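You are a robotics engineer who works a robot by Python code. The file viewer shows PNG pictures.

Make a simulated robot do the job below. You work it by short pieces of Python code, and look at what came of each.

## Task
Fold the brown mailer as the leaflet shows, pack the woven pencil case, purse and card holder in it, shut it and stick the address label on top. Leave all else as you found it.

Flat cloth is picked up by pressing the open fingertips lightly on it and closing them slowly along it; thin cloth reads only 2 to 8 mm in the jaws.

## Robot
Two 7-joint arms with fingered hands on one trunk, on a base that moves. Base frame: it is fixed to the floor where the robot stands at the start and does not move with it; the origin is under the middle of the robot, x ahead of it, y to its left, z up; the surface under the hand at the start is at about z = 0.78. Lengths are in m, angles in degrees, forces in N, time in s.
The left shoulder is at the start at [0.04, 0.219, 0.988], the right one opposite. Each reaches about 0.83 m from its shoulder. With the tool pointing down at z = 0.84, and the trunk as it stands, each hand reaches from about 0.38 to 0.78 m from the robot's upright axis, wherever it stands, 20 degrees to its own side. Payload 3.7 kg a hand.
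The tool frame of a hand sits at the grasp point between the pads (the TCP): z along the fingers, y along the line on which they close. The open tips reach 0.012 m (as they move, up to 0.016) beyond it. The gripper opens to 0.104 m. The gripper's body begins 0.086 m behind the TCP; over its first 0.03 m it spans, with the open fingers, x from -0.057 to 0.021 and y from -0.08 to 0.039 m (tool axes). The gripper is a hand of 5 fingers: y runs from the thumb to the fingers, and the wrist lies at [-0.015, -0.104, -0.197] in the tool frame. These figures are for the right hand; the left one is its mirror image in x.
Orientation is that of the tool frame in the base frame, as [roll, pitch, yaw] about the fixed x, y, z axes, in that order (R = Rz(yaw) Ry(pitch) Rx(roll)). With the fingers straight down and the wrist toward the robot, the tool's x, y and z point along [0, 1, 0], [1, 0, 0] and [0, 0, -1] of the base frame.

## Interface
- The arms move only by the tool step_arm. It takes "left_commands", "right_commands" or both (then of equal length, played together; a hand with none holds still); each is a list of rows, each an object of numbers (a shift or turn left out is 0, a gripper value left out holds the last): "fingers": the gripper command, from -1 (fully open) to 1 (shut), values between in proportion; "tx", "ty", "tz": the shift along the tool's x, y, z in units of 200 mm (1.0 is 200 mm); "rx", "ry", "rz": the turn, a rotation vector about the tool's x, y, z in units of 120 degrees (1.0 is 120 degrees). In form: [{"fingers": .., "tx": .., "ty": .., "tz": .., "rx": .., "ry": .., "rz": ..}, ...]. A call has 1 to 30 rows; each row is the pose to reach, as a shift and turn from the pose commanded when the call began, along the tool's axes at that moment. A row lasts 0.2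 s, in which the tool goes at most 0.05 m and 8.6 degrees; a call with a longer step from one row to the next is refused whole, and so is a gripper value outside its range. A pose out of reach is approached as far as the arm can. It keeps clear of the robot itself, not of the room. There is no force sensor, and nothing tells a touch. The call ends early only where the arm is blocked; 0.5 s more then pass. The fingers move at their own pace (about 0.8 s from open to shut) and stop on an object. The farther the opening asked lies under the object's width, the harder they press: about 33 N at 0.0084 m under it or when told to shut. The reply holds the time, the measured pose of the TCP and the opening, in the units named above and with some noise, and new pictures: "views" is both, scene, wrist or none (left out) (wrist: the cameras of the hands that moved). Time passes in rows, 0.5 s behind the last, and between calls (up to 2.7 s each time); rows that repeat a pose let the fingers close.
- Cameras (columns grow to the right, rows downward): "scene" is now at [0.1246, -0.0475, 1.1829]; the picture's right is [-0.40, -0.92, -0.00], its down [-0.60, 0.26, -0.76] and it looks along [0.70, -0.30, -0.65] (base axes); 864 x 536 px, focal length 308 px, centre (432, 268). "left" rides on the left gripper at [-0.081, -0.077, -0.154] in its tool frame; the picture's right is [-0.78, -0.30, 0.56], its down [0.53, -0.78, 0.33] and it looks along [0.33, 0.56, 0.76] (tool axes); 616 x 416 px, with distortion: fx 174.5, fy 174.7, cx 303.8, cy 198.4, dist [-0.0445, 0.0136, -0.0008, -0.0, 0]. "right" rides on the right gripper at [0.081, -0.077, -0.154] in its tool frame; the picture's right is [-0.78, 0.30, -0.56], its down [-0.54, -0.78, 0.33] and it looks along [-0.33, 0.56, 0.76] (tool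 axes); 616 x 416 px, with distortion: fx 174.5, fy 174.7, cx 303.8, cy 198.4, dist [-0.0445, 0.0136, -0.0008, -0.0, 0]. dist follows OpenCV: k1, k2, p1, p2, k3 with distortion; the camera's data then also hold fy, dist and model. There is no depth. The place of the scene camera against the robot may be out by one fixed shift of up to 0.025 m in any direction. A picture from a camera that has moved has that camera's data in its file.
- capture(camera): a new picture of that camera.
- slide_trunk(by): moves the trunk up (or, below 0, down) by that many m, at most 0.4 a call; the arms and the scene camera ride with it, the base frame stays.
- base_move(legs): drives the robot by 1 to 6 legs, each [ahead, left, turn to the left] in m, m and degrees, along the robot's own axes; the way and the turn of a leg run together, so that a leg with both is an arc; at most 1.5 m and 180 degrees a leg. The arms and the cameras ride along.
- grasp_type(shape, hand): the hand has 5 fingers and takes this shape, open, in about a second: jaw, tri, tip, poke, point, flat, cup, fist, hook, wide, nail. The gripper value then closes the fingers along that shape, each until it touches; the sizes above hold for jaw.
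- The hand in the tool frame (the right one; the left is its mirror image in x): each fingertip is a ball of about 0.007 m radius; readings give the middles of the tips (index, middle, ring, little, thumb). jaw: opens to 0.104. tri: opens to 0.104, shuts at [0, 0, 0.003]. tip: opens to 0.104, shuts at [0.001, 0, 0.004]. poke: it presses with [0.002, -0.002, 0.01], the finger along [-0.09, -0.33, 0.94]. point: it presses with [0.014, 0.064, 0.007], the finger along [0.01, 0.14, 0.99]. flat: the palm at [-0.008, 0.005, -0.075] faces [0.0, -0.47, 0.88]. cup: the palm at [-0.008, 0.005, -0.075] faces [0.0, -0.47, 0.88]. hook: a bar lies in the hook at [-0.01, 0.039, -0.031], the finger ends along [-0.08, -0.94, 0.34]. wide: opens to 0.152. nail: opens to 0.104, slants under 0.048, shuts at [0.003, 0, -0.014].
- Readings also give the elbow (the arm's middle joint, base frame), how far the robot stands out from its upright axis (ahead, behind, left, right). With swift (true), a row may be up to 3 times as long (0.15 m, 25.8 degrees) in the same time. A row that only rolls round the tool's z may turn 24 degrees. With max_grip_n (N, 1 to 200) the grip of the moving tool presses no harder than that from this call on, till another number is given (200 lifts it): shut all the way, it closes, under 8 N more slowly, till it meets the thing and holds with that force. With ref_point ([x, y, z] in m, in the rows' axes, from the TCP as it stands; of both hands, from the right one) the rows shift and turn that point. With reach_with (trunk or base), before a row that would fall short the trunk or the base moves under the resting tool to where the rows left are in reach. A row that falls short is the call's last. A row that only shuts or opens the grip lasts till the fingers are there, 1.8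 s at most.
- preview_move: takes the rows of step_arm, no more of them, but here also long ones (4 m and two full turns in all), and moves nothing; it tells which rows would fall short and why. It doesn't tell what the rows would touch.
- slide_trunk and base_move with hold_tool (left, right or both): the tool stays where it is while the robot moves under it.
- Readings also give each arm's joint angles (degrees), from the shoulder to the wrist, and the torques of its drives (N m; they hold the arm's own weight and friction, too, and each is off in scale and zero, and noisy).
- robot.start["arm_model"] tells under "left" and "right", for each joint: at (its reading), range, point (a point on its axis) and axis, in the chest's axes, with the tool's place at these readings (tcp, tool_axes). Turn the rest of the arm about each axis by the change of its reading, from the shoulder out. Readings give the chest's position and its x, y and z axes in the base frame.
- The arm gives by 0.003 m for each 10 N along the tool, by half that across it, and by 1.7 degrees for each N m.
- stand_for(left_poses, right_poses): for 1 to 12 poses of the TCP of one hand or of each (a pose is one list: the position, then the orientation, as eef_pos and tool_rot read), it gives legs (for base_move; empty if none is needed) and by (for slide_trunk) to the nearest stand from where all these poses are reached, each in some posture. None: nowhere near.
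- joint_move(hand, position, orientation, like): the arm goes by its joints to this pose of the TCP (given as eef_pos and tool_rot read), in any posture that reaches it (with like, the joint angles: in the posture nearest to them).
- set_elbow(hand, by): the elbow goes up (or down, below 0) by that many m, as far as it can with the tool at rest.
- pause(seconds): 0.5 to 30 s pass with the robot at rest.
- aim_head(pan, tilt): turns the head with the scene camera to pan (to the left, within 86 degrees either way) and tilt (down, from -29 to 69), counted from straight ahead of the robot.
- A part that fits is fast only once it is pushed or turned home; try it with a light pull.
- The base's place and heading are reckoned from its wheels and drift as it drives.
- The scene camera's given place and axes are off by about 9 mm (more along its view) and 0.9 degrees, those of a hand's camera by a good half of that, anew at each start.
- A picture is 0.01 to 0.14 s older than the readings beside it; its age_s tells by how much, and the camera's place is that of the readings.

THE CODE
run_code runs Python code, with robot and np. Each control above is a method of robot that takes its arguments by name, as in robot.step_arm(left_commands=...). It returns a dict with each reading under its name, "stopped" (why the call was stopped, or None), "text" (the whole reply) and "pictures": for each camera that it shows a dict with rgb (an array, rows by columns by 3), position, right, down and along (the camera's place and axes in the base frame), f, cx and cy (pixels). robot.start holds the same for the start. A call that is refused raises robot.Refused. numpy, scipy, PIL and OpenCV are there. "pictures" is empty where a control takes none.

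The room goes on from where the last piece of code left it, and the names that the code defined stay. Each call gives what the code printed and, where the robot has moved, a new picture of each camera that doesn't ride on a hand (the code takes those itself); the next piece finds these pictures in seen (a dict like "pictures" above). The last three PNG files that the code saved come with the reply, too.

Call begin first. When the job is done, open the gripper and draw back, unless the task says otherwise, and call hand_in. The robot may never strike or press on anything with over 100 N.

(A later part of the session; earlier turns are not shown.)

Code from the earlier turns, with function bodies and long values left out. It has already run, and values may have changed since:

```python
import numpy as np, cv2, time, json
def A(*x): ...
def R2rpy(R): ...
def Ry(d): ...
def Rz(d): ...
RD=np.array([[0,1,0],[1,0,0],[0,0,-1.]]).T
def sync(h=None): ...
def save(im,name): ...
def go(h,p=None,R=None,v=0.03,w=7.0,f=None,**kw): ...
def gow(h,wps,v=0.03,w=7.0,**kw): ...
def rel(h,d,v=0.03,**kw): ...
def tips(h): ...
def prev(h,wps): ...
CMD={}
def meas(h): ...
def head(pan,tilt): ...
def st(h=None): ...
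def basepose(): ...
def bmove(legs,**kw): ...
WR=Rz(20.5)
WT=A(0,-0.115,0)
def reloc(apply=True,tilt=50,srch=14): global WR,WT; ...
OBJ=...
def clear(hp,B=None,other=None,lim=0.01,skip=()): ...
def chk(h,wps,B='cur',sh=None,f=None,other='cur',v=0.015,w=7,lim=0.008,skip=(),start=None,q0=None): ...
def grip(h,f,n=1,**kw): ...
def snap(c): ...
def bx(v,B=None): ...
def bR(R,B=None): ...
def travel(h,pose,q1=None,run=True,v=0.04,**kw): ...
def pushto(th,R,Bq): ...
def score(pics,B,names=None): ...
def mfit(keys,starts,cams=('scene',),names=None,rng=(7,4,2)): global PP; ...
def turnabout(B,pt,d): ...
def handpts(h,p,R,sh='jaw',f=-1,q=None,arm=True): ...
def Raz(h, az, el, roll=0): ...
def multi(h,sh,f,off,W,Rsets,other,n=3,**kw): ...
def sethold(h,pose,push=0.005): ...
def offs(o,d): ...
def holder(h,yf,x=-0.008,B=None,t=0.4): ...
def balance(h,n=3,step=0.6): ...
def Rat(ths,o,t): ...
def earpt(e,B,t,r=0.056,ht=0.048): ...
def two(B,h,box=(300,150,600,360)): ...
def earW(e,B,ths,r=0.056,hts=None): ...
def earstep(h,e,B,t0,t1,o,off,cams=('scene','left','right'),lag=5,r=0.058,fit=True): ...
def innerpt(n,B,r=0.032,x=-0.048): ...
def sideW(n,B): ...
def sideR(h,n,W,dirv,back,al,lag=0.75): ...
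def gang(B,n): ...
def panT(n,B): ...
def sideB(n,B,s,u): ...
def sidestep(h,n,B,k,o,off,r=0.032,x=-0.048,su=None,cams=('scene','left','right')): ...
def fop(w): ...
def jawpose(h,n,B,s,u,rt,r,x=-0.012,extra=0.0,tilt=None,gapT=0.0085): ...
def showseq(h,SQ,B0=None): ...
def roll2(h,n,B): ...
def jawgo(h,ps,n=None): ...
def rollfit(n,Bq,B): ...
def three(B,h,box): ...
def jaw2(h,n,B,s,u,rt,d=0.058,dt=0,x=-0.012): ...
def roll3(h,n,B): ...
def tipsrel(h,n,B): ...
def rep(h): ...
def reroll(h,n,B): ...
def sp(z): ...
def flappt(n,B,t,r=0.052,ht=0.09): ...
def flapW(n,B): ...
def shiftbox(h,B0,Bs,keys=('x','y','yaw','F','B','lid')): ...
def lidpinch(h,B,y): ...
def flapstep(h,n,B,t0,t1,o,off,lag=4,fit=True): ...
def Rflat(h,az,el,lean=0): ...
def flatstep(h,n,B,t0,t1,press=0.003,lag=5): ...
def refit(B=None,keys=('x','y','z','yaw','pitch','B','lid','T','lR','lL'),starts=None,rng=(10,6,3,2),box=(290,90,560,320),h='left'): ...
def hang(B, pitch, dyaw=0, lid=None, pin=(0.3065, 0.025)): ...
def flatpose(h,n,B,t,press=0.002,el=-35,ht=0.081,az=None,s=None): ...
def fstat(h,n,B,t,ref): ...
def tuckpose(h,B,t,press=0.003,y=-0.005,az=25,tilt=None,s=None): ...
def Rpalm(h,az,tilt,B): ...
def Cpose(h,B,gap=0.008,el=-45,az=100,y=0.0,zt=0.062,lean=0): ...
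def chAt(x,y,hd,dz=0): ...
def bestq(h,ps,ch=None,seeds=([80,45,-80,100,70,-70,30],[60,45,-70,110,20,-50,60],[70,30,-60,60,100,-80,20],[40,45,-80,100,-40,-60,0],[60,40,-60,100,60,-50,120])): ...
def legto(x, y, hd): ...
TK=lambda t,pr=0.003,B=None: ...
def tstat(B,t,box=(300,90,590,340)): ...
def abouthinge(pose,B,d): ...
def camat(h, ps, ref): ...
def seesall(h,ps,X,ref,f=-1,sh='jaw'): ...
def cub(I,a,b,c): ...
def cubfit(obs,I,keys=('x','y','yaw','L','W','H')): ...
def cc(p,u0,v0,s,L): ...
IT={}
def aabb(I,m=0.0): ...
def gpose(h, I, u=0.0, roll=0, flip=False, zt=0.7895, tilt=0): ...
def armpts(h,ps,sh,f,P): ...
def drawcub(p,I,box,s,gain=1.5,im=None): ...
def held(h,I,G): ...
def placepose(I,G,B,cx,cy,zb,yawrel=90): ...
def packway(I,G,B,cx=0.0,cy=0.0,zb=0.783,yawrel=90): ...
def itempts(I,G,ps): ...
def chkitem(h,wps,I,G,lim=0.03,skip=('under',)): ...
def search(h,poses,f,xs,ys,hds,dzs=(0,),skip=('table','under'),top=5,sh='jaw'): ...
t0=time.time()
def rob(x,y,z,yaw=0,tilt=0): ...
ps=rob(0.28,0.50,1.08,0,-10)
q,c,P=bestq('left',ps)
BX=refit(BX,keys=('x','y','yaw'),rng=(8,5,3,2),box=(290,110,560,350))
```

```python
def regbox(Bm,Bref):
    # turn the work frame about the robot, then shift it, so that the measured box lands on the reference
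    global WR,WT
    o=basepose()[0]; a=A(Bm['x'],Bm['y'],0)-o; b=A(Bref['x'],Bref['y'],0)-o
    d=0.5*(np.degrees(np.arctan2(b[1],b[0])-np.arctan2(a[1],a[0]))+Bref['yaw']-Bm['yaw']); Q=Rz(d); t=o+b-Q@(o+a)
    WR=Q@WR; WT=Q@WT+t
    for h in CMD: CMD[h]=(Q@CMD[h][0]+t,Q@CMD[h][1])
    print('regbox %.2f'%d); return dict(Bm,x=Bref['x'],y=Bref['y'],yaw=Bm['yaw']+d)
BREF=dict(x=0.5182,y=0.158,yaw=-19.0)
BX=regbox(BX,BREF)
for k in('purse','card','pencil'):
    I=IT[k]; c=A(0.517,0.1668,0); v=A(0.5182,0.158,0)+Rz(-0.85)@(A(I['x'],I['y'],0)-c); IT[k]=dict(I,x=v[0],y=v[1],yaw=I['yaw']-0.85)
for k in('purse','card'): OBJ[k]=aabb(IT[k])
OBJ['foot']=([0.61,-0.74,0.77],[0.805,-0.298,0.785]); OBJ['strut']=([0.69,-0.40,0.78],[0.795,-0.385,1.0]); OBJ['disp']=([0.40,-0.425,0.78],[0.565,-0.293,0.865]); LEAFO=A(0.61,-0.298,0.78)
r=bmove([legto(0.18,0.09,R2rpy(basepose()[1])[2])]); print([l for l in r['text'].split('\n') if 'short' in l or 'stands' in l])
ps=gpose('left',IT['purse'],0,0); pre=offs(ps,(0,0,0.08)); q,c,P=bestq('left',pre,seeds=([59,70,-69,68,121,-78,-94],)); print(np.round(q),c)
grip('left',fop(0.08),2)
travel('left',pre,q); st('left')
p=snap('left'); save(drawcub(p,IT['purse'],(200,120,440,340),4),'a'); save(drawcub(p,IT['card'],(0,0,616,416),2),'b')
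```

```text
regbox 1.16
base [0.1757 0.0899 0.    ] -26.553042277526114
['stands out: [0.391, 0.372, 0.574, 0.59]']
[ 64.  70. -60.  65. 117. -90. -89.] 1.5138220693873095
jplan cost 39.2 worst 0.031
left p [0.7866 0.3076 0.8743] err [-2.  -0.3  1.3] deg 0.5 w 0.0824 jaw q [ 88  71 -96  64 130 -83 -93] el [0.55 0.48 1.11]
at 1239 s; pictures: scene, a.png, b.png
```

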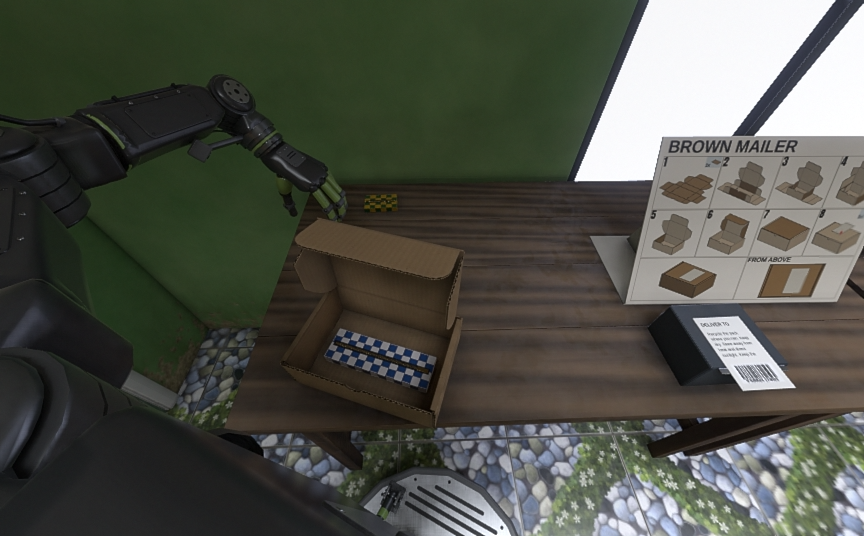

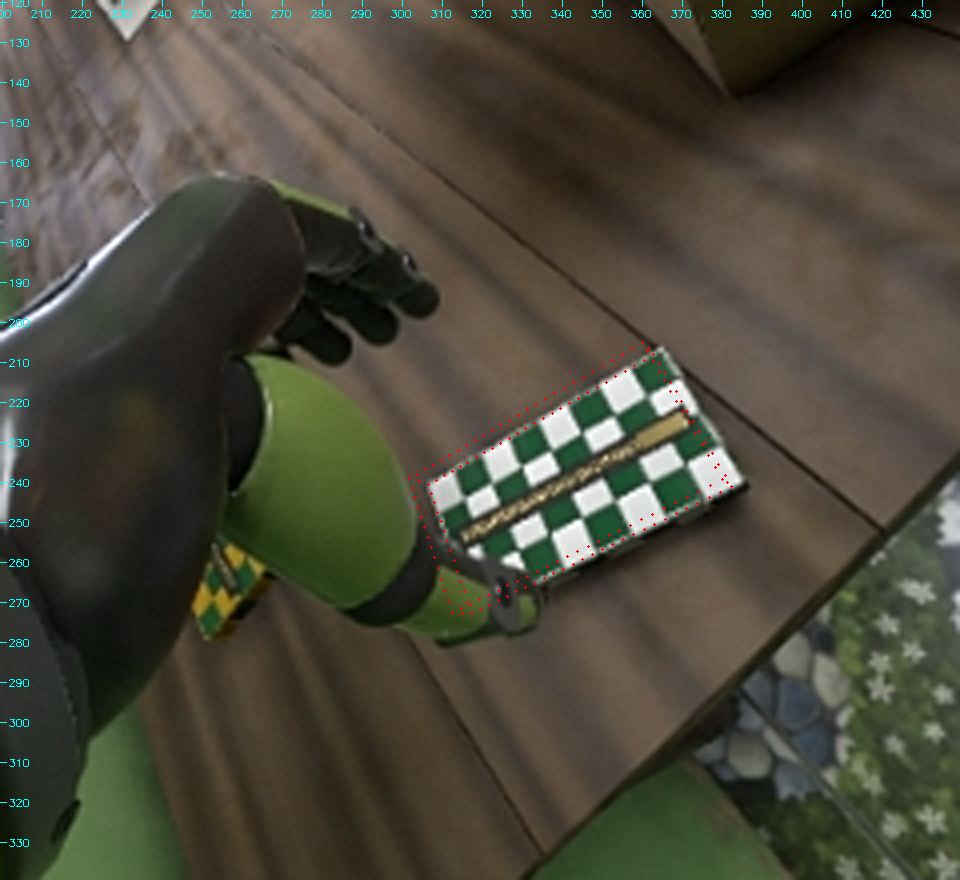

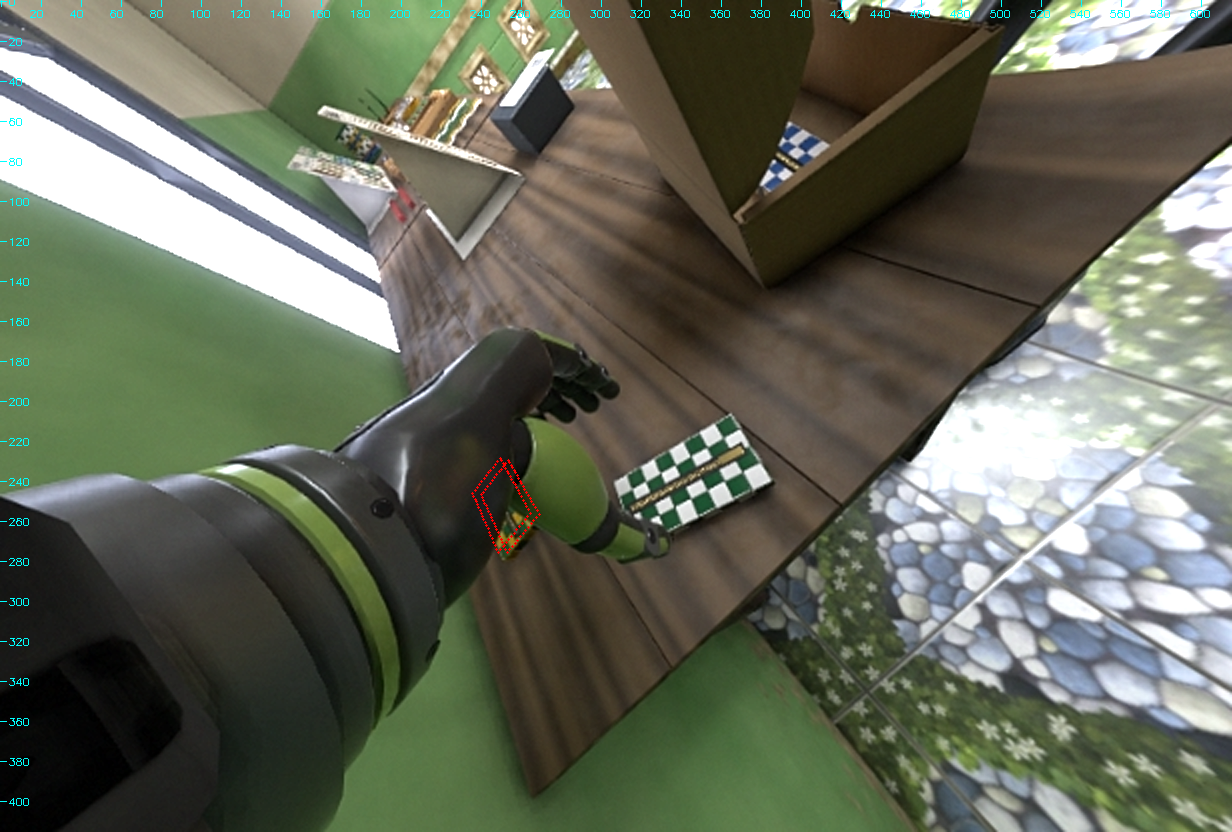

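```python
I=cubfit(cc(p,200,120,4,[((-1,-1,1),(662,347)),((-1,1,1),(746,484)),((1,-1,1),(428,484))]),dict(IT['purse'],W=0.054,L=0.108),keys=('x','y','yaw','L','W')); IT['purse']=I
ps=gpose('left',I,-0.003,0,zt=0.7885)
go('left',*offs(ps,(0,0,0.022)),v=0.015); sync('left'); go('left',*offs(ps,(0,0,0.022))); print(tips('left')[:,2]-0.022)
go('left',*ps,v=0.007); print(tips('left'))
grip('left',1,3,max_grip_n=15); st('left'); print(tips('left'))
G1=meas('left'); rel('left',[0,0,0.012],v=0.004); rel('left',[0,0,0.05],v=0.015); st('left')
p=snap('left'); Ih=held('left',I,G1); save(drawcub(p,Ih,(220,130,440,330),4),'a')
```

```text
{'x': 0.784, 'y': 0.315, 'yaw': -17.8392, 'L': 0.1081, 'W': 0.0552, 'H': 0.0149} rms 0.03
[0.7852 0.7866 0.7899 0.8034 0.7874]
[[0.7607 0.2718 0.7864]
 [0.7764 0.2666 0.7878]
 [0.7922 0.2599 0.7912]
 [0.8075 0.2588 0.8046]
 [0.7951 0.3594 0.7884]]
left p [0.7807 0.3148 0.7919] err [-0.4 -1.2 -0.1] deg 0.3 w 0.0504 jaw q [  75   69  -95   60  134  -75 -102] el [0.56 0.47 1.09]
[[0.7651 0.2878 0.7877]
 [0.7817 0.2818 0.7884]
 [0.7979 0.2764 0.792 ]
 [0.8089 0.26   0.805 ]
 [0.7916 0.3483 0.7886]]
left p [0.7797 0.3146 0.8526] err [-1.4 -1.3 -1.4] deg 0.4 w 0.0478 jaw q [ 82  73 -92  66 129 -81 -95] el [0.54 0.49 1.1 ]
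at 1247 s; pictures: scene, a.png
```

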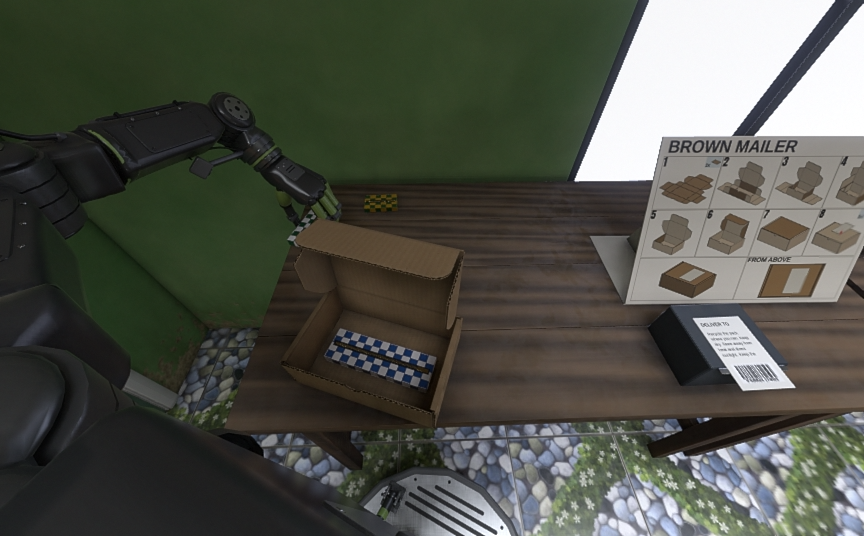

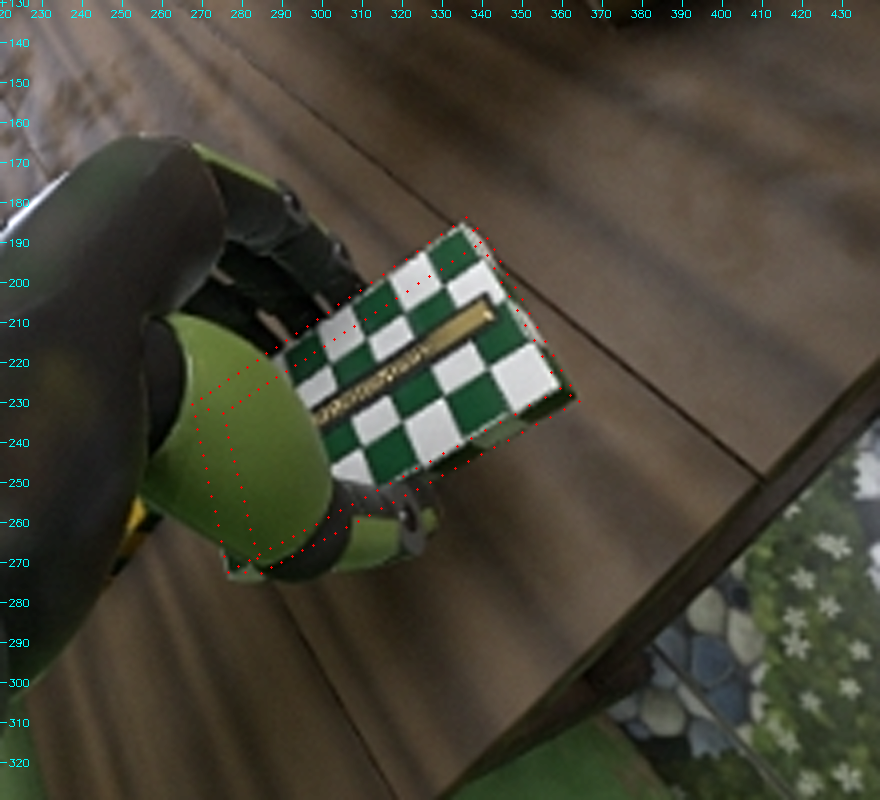

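```python
del OBJ['purse']; I1=dict(I)
zb=0.782+0.018+0.001
W=packway(I1,G1,BX,cx=0.002,zb=zb)
for b in((-0.07,0.10,-27),(-0.12,0.10,-27),(-0.07,0.03,-27)):
    ch=chAt(*b); print(b)
    for ps in (W[0],W[2],W[4]):
        q,c,P=bestq('left',ps,ch); print('   ',np.round(ps[0],3),np.round(q).astype(int),int(c),np.round(P[3],2),clear(armpts('left',ps,'jaw',fop(0.066),P),BX,None,0.025,skip=('table','under')))
wps=[(A(0.78,0.36,0.92),Rz(-65)@RD),(A(0.77,0.395,0.92),Rz(-25)@RD)]
chk('left',wps,f=fop(0.05),lim=0.05,skip=('under',)); chkitem('left',wps,I1,G1,0.05)
```

```text
(-0.07, 0.1, -27)
    [0.424 0.187 0.897] [ 71  80 -75 137  51 -75  69] 21 [0.28 0.52 1.1 ] {}
    [0.52  0.154 0.872] [ 70  68 -76 114  50 -69  59] 0 [0.32 0.48 1.07] {'lid': ('f2', 13)}
    [0.52  0.154 0.813] [ 61  66 -76 111  42 -63  62] 0 [0.32 0.47 1.05] {'base': ('f0', 20), 'F': ('f4', 20), 'B': ('f2', 11), 'lid': ('f2', 12)}
(-0.12, 0.1, -27)
    [0.424 0.187 0.897] [ 71  77 -74 126  53 -71  61] 0 [0.24 0.51 1.09] {}
    [0.52  0.154 0.872] [ 71  64 -75 102  53 -65  51] 0 [0.28 0.46 1.07] {'lid': ('f2', 13)}
    [0.52  0.154 0.813] [ 63  62 -75  99  47 -59  54] 0 [0.28 0.45 1.05] {'base': ('f0', 20), 'F': ('f4', 20), 'B': ('f2', 11), 'lid': ('f2', 12)}
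(-0.07, 0.03, -27)
    [0.424 0.187 0.897] [ 66  96 -73 137  55 -62  59] 22 [0.21 0.5  1.13] {}
    [0.52  0.154 0.872] [ 67  80 -73 116  55 -61  52] 0 [0.28 0.45 1.09] {'lid': ('f2', 13)}
    [0.52  0.154 0.813] [ 58  77 -75 113  46 -54  57] 0 [0.28 0.45 1.07] {'base': ('f0', 20), 'F': ('f4', 20), 'B': ('f2', 11), 'lid': ('f2', 12)}
l [0.78 0.36 0.92] m32  
l [0.77  0.395 0.92 ] m40  
item [0.78 0.36 0.92] {}
item [0.77  0.395 0.92 ] {}
at 1247 s; pictures: none, as the robot has not moved
```

```python
gow('left',wps,v=0.02,w=6)
r=bmove([legto(-0.11,0.09,R2rpy(basepose()[1])[2])]); st('left')
B1=refit(BX,keys=('x','y','yaw'),rng=(8,5,3,2),box=(290,90,560,330)); BX=regbox(B1,BREF)
B1=refit(BX,keys=('x','y','yaw','B','lid','T'),rng=(4,3,2),box=(290,90,560,330))
W=packway(I1,G1,BX,cx=0.002,zb=zb)
wps=[(A(0.42,0.33,0.915),W[0][1])]+W
chk('left',wps,f=fop(0.05),lim=0.03,skip=('under','table')); chkitem('left',wps,I1,G1)
save(drawcub(PP['left'],held('left',I1,G1),(220,130,440,330),4),'b')
```

```text
base [-0.1085  0.0952  0.    ] -26.653042277526104
left p [0.4811 0.3994 0.9193] err [0. 0. 0.] deg 0.0 w 0.0474 jaw q [ 86 102 -86 103  88 -52   4] el [0.12 0.58 1.12]
mfit {'x': 0.5185, 'y': 0.1594, 'yaw': -18.7} scores [0.82]
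regbox -0.22
mfit {'x': 0.5172, 'y': 0.1584, 'yaw': -18.9, 'B': 85.1, 'lid': 2.3, 'T': 81.4} scores [0.82]
l [0.42  0.33  0.915] m18  
l [0.424 0.187 0.897] m16  F:f0/29
l [0.49  0.164 0.884] m20  F:f4/19
l [0.52  0.154 0.872] m35  F:f4/24 lid:f2/15
l [0.52  0.154 0.825] m41  F:f4/23 lid:f2/14 B:f2/14
l [0.52  0.154 0.813] m43  base:f0/20 F:f4/20 B:f2/13 lid:f2/15
item [0.42  0.33  0.915] {}
item [0.424 0.187 0.897] {'F': 27}
item [0.49  0.164 0.884] {'F': 18}
item [0.52  0.154 0.872] {'F': 27}
item [0.52  0.154 0.825] {}
item [0.52  0.154 0.813] {'table': 22, 'base': 19}
at 1254 s; pictures: scene, a.png, b.png
```

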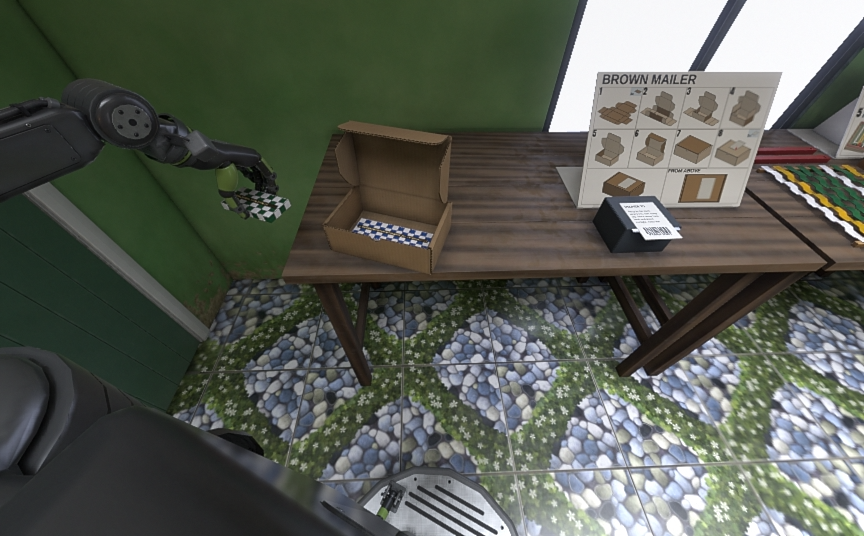

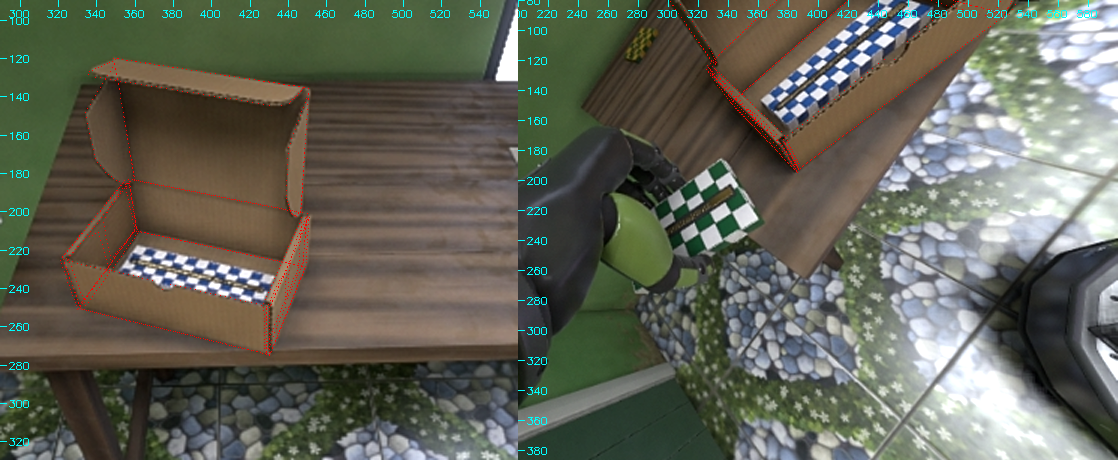

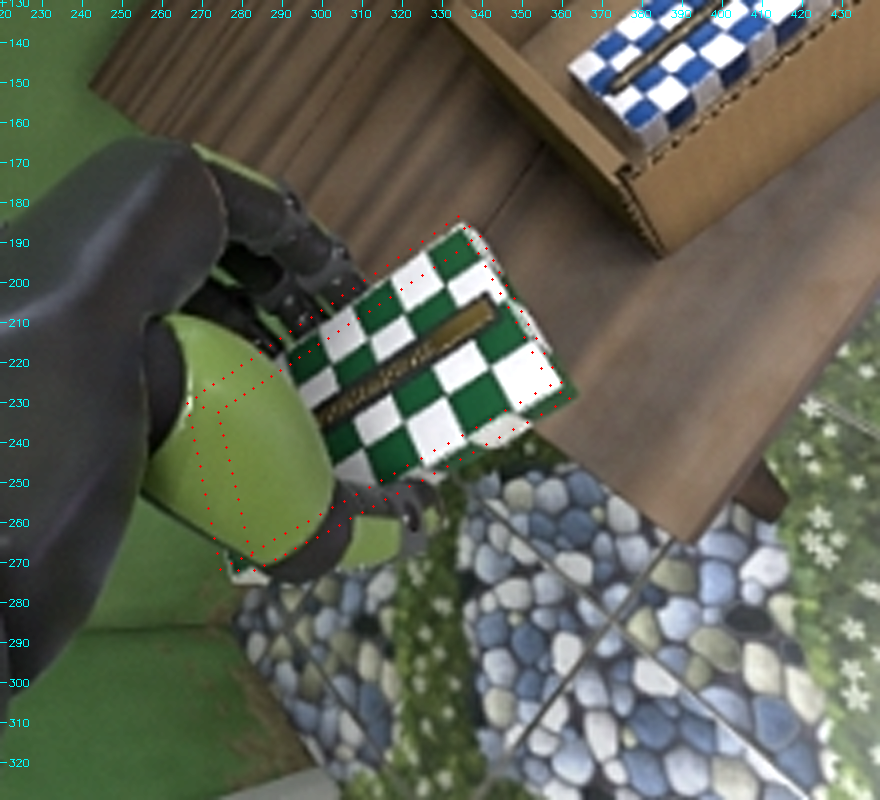

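```python
gow('left',wps[:3],v=0.02,w=5); sync('left'); go('left',*W[1])
B1=refit(BX,keys=('x','y','yaw'),rng=(4,3,2),box=(290,90,560,330)); p=PP['left']
im=drawcub(p,IT['pencil'],(220,100,460,330),4); save(im,'b'); print(IT['pencil'],(A(IT['pencil']['x'],IT['pencil']['y'],0)-bx([0,0,0]))@bR(np.eye(3)))
```

```text
mfit {'x': 0.5175, 'y': 0.1583, 'yaw': -18.8} scores [0.78]
{'x': np.float64(0.5180646916466308), 'y': np.float64(0.15951080074300916), 'yaw': np.float64(70.74061227061098), 'L': 0.17509535861721892, 'W': 0.0535, 'H': 0.017862322942206042, 'z': 0.782} [-0.0006  0.0014  0.    ]
at 1259 s; pictures: scene, a.png, b.png
```

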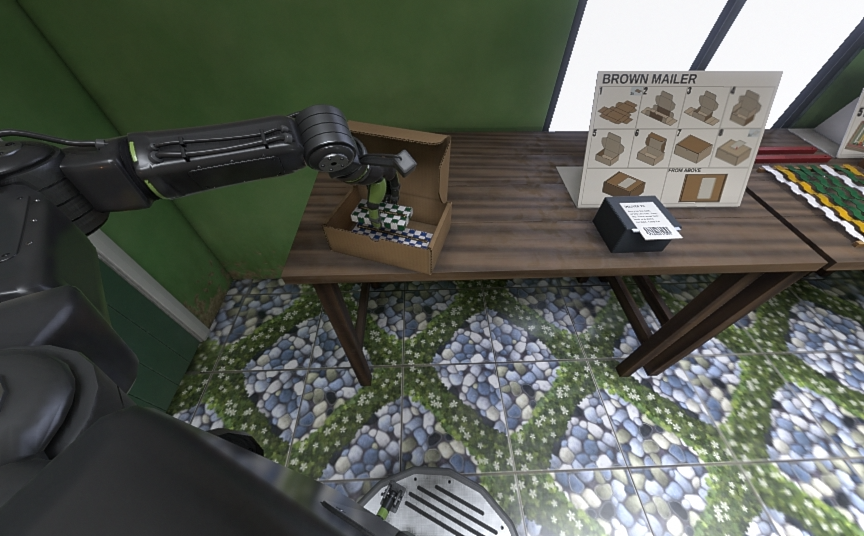

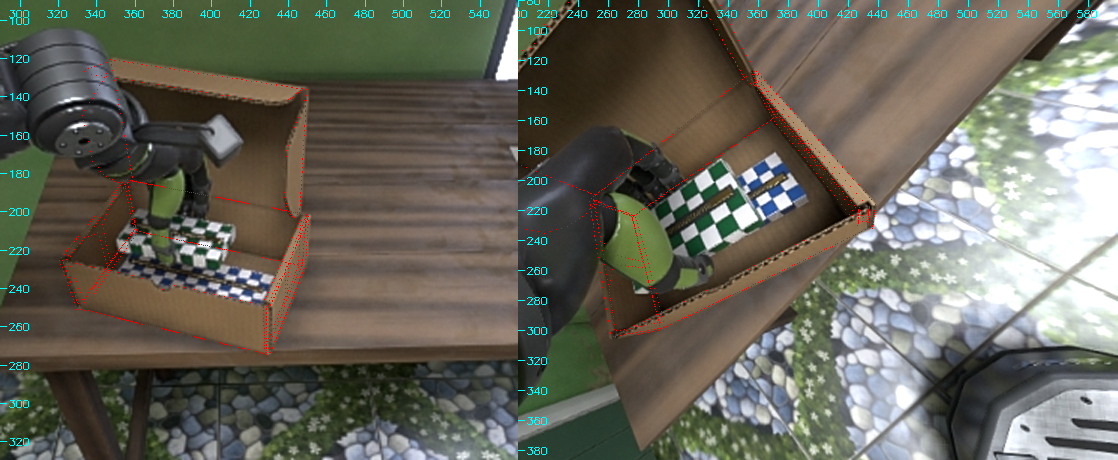

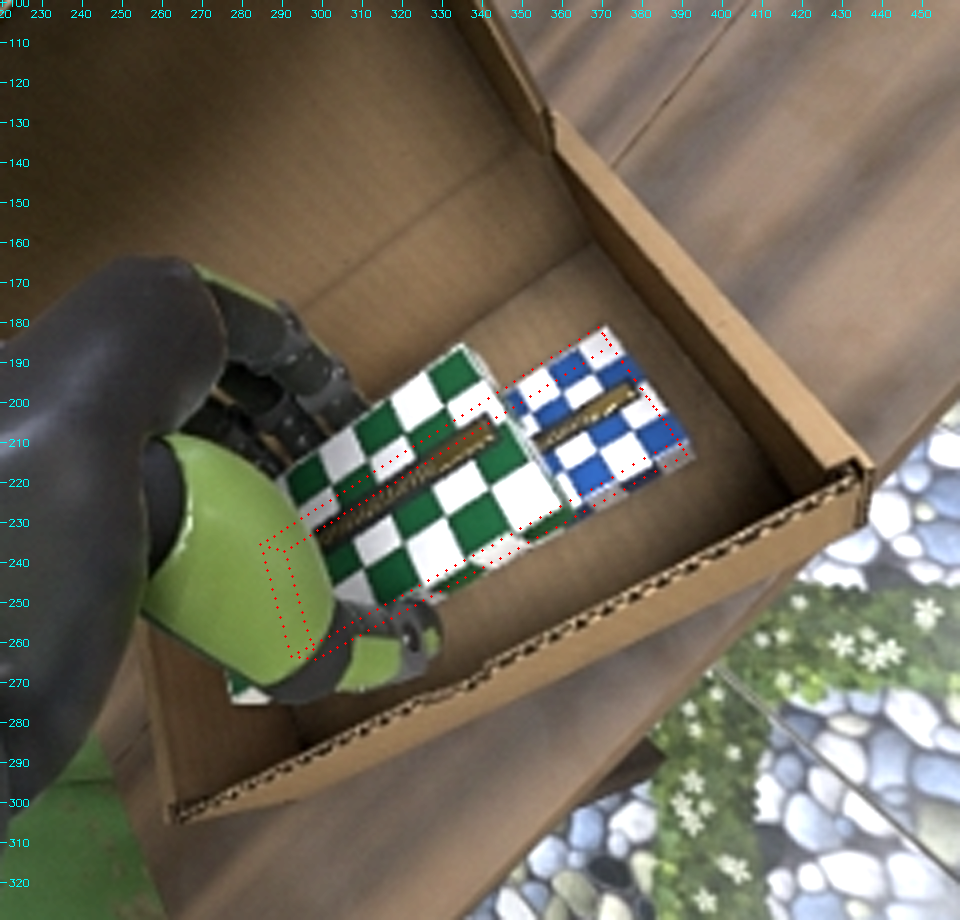

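```python
W=packway(I1,G1,BX,cx=0.0,zb=0.8005)
gow('left',W[2:4],v=0.012); sync('left'); go('left',*W[3]); go('left',*W[4],v=0.004); st('left'); print(tips('left')[[0,1,4]])
grip('left',fop(0.065),3,max_grip_n=200); Ip=held('left',I1,G1); Ip['z']=0.80
gow('left',[W[3],W[2],W[1],W[0]],v=0.012)
B1=refit(BX,keys=('x','y','yaw'),rng=(4,3,2),box=(290,90,560,330))
save(drawcub(PP['left'],Ip,(230,90,450,290),4),'b'); IT['purse']=Ip
```

```text
left p [0.5173 0.1532 0.8125] err [-1.1 -1.5  0.1] deg 0.3 w 0.0476 jaw q [ 77  64 -92 101  50 -55  59] el [0.29 0.45 1.07]
[[0.5433 0.1377 0.8087]
 [0.549  0.1531 0.8082]
 [0.4837 0.1649 0.8094]]
mfit {'x': 0.5182, 'y': 0.158, 'yaw': -19.0} scores [0.79]
at 1267 s; pictures: scene, a.png, b.png
```

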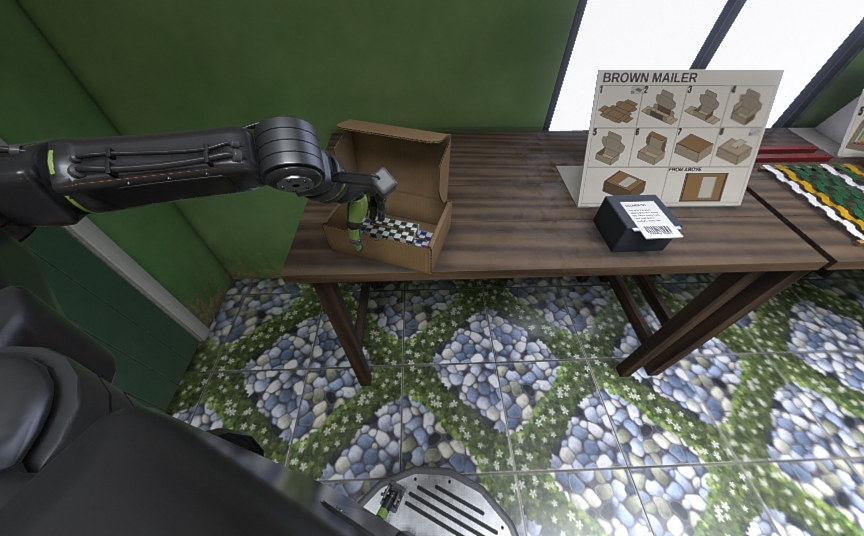

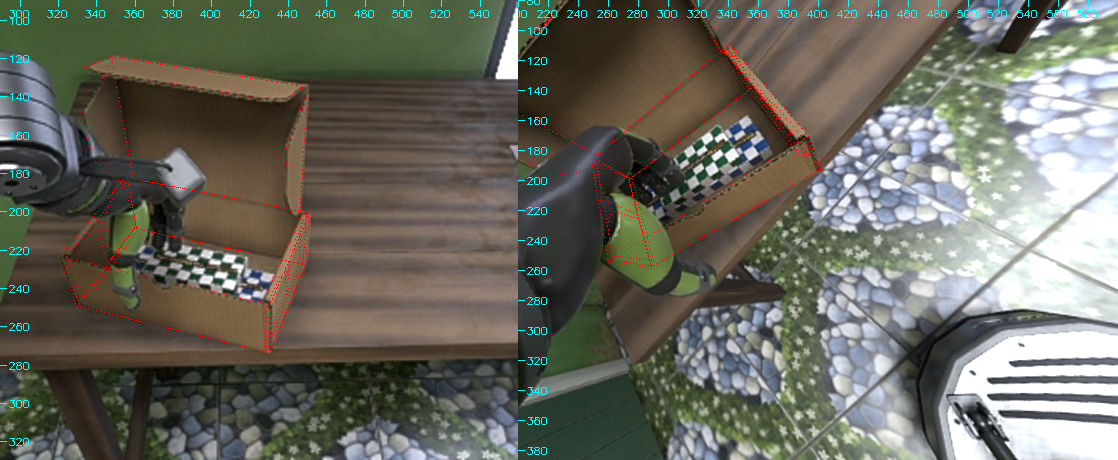

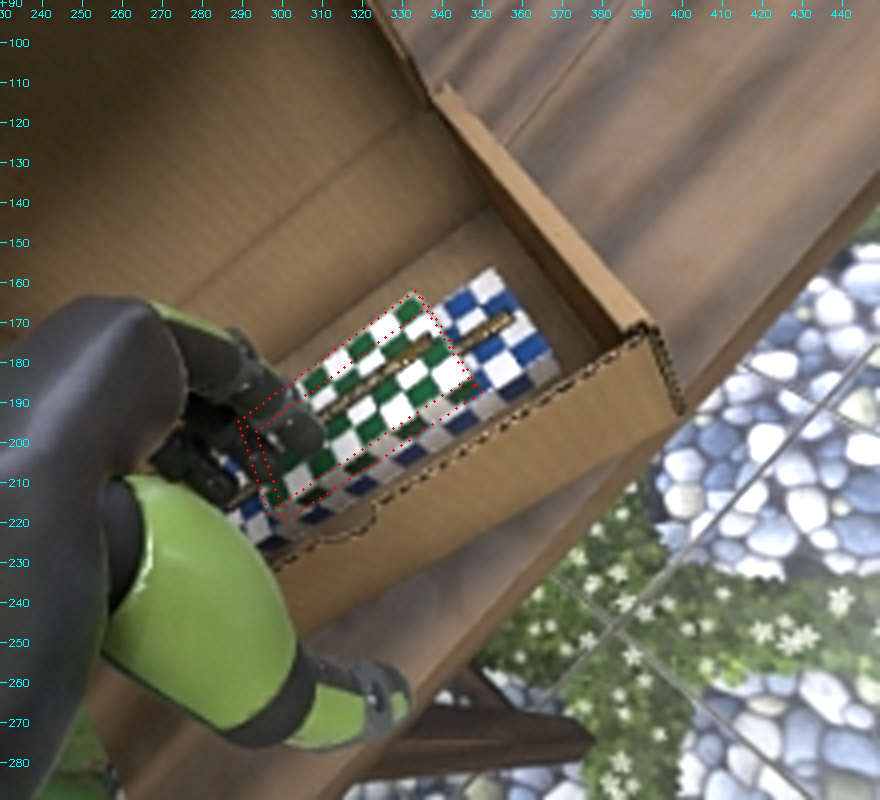

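```python
wps=[(A(0.42,0.33,0.915),W[0][1]),(A(0.48,0.41,0.93),Rz(-20)@RD)]; chk('left',wps,lim=0.03,skip=('under',)); gow('left',wps)
r=bmove([legto(0.185,0.085,R2rpy(basepose()[1])[2])])
B1=refit(BX,keys=('x','y','yaw'),rng=(8,5,3,2),box=(270,190,500,440)); BX=regbox(B1,BREF)
grip('left',fop(0.078),2)
ps=gpose('left',IT['card'],0,0); pre=offs(ps,(-0.01,0,0.07)); wps=[(A(0.86,0.36,0.90),Rz(-5)@RD),pre]
chk('left',wps+[ps],lim=0.05,skip=('under','table')); print(prev('left',wps+[ps])[:60])
gow('left',wps); sync('left'); go('left',*pre)
p=snap('left'); save(drawcub(p,IT['card'],(240,150,420,310),5),'a')
```

```text
l [0.42  0.33  0.915] m15  
l [0.48 0.41 0.93] m21  
base [0.182  0.0852 0.    ] -27.27236493860447
mfit {'x': 0.5207, 'y': 0.1577, 'yaw': -18.9} scores [0.76]
regbox -0.01
l [0.86 0.36 0.9 ] m39  
l [0.933 0.187 0.863] m46  wall:f1/43
l [0.943 0.187 0.793] m48  card:f1/10 wall:f1/33 lid:fore/47 T:upper/49 lL:fore/47
every row is in reach
left fingertips at the last pose, as n
at 1277 s; pictures: scene, a.png
```

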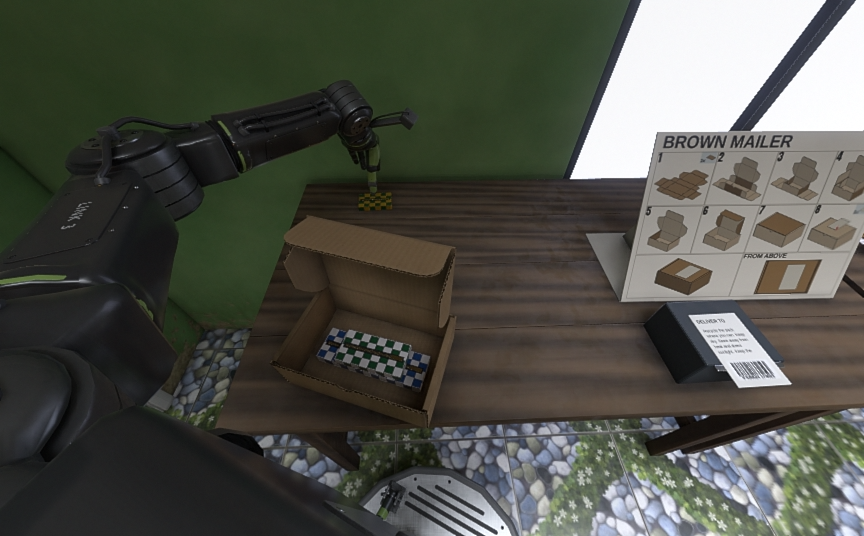

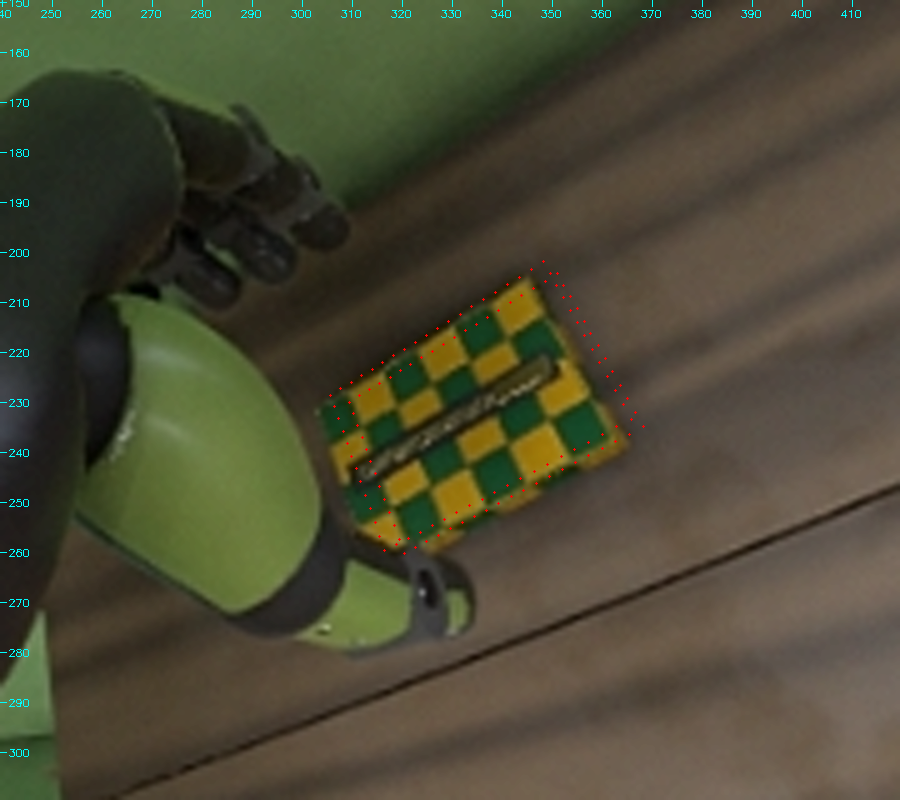

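```python
I=cubfit(cc(p,240,150,5,[((-1,-1,1),(529,276)),((1,-1,1),(316,409)),((-1,1,1),(614,436)),((-1,1,0),(630,448))]),IT['card'],keys=('x','y','yaw','L','W')); IT['card']=I
ps=gpose('left',I,-0.003,0,zt=0.788)
go('left',*offs(ps,(0,0,0.02)),v=0.015); sync('left'); go('left',*offs(ps,(0,0,0.02))); print(tips('left')[:,2]-0.02)
go('left',*ps,v=0.006); print(tips('left'))
grip('left',1,3,max_grip_n=12); st('left'); print(tips('left'))
G2=meas('left'); rel('left',[0,0,0.012],v=0.004); rel('left',[-0.01,0,0.04],v=0.015); st('left')
p=snap('left'); Ih=held('left',I,G2); save(drawcub(p,Ih,(220,130,440,330),4),'a')
```

```text
{'x': 0.9407, 'y': 0.1933, 'yaw': 92.8854, 'L': 0.0826, 'W': 0.0541, 'H': 0.0115} rms 0.31
[0.789  0.7888 0.7928 0.8066 0.7903]
[[0.9877 0.1885 0.7877]
 [0.9879 0.206  0.788 ]
 [0.9858 0.2227 0.7916]
 [0.9861 0.2379 0.8054]
 [0.894  0.1894 0.7891]]
left p [0.9404 0.1913 0.792 ] err [-0.5  1.   0.5] deg 0.2 w 0.0529 jaw q [ 74  51 -86  65  53 -54  58] el [0.6  0.38 1.05]
[[0.9715 0.1876 0.7879]
 [0.9713 0.2033 0.7884]
 [0.9697 0.2192 0.792 ]
 [0.9683 0.2366 0.8036]
 [0.9038 0.1901 0.7897]]
left p [0.933  0.1917 0.843 ] err [ 2.1  1.4 -0.5] deg 0.4 w 0.0475 jaw q [ 78  54 -83  72  54 -61  57] el [0.6  0.39 1.07]
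at 1283 s; pictures: scene, a.png
```

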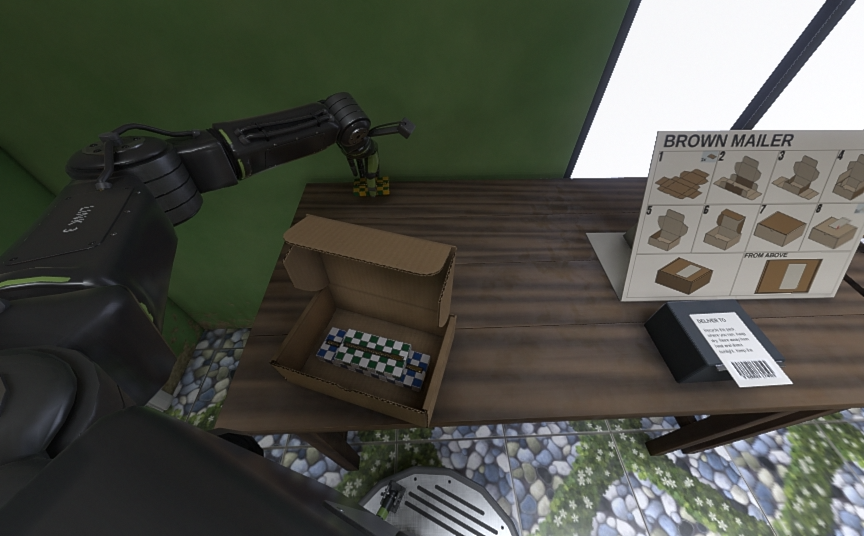

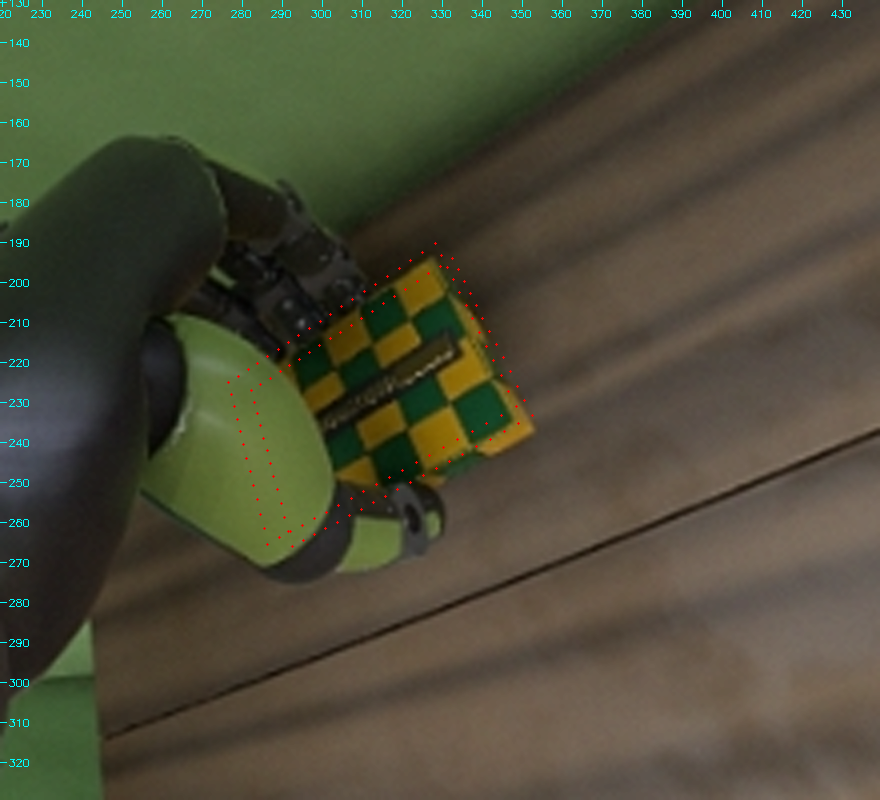

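```python
del OBJ['card']; I3=dict(I,x=I['x']-0.0035,y=I['y']+0.001)
wps=[(A(0.87,0.30,0.93),Rz(-8)@RD),(A(0.80,0.335,1.06),Rz(-20)@RD)]
chk('left',wps,f=fop(0.05),lim=0.05,skip=('under',)); gow('left',wps,v=0.02); st('left')
r=bmove([legto(-0.11,0.09,R2rpy(basepose()[1])[2])]); st('left')
B1=refit(BX,keys=('x','y','yaw'),rng=(8,5,3,2),box=(290,90,560,330)); BX=regbox(B1,BREF)
W=packway(I3,G2,BX,cx=-0.001,zb=0.8155)
wps=[(A(0.44,0.32,1.0),W[0][1]),(A(0.43,0.27,0.915),W[0][1])]+W
chk('left',wps,f=fop(0.05),lim=0.03,skip=('under','table')); chkitem('left',wps,I3,G2)
save(drawcub(PP['left'],held('left',I3,G2),(220,130,440,330),4),'b')
```

```text
l [0.87 0.3  0.93] m48  
l [0.8   0.335 1.06 ] m32  
left p [0.8012 0.3358 1.0555] err [ 1.2  0.8 -4.5] deg 0.5 w 0.0468 jaw q [ 93  87 -66  97  83 -81  16] el [0.49 0.53 1.12]
base [-0.1045  0.089   0.    ] -26.281168935051703
left p [0.5093 0.3453 1.0571] err [0. 0. 0.] deg 0.0 w 0.0468 jaw q [ 93  87 -66  97  83 -81  16] el [0.2  0.53 1.12]
mfit {'x': 0.517, 'y': 0.1574, 'yaw': -18.8} scores [0.81]
regbox -0.10
l [0.44 0.32 1.  ] m24  
l [0.43  0.27  0.915] m17  
l [0.425 0.186 0.897] m16  F:f0/30
l [0.492 0.164 0.884] m19  F:f4/19
l [0.519 0.154 0.872] m34  F:f4/25 lid:f1/17
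l [0.519 0.154 0.839] m39  F:f4/24 lid:f1/16 B:f2/22
l [0.519 0.154 0.827] m41  F:f4/23 B:f1/16 lid:f1/15
item [0.44 0.32 1.  ] {}
item [0.43  0.27  0.915] {}
item [0.425 0.186 0.897] {'F': 27}
item [0.492 0.164 0.884] {'F': 18}
item [0.519 0.154 0.872] {'F': 27}
item [0.519 0.154 0.839] {}
item [0.519 0.154 0.827] {}
at 1290 s; pictures: scene, a.png, b.png
```

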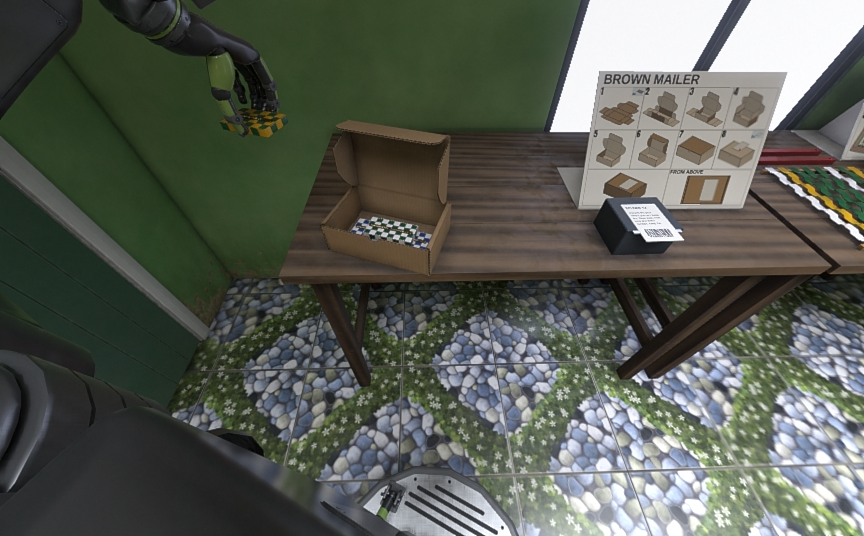

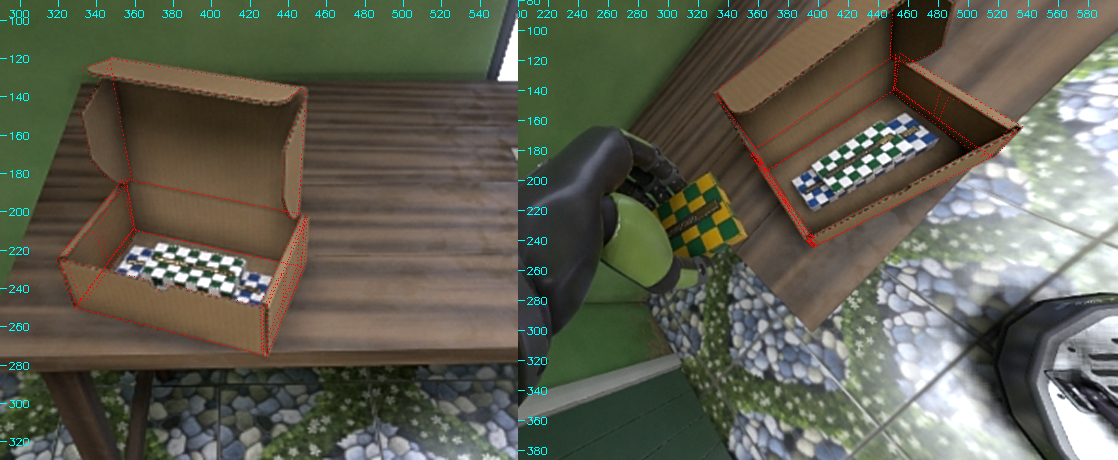

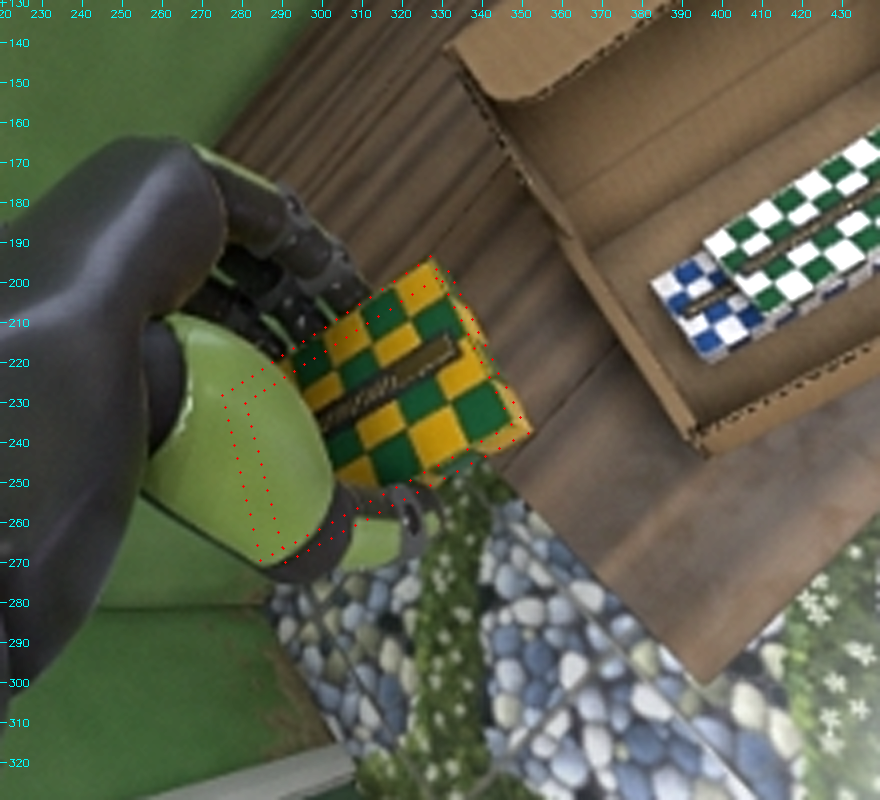

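```python
gow('left',wps[:4],v=0.02,w=5)
gow('left',W[2:4],v=0.012); sync('left'); go('left',*W[3]); go('left',*W[4],v=0.004); st('left'); print(tips('left')[[0,1,4]])
grip('left',fop(0.065),3,max_grip_n=200); Ip=held('left',I3,G2); Ip['z']=0.815
gow('left',[W[3],W[2],W[1],W[0],(A(0.44,0.30,0.95),W[0][1])],v=0.012)
B1=refit(BX,keys=('x','y','yaw','B','lid','T','lL','lR'),rng=(4,3,2),box=(290,90,560,330))
save(drawcub(PP['left'],Ip,(280,40,500,240),4),'b'); IT['card']=Ip
```

```text
left p [0.5185 0.1544 0.8302] err [-0.6  0.1  2.7] deg 0.2 w 0.0467 jaw q [ 73  66 -84 103  50 -58  56] el [0.28 0.46 1.07]
[[0.5439 0.1391 0.8267]
 [0.5497 0.1556 0.8263]
 [0.4853 0.1652 0.8266]]
mfit {'x': 0.5172, 'y': 0.1577, 'yaw': -18.5, 'B': 85.8, 'lid': 1.4, 'T': 79.2, 'lL': 86.7, 'lR': 91.1} scores [0.81]
at 1305 s; pictures: scene, a.png, b.png
```

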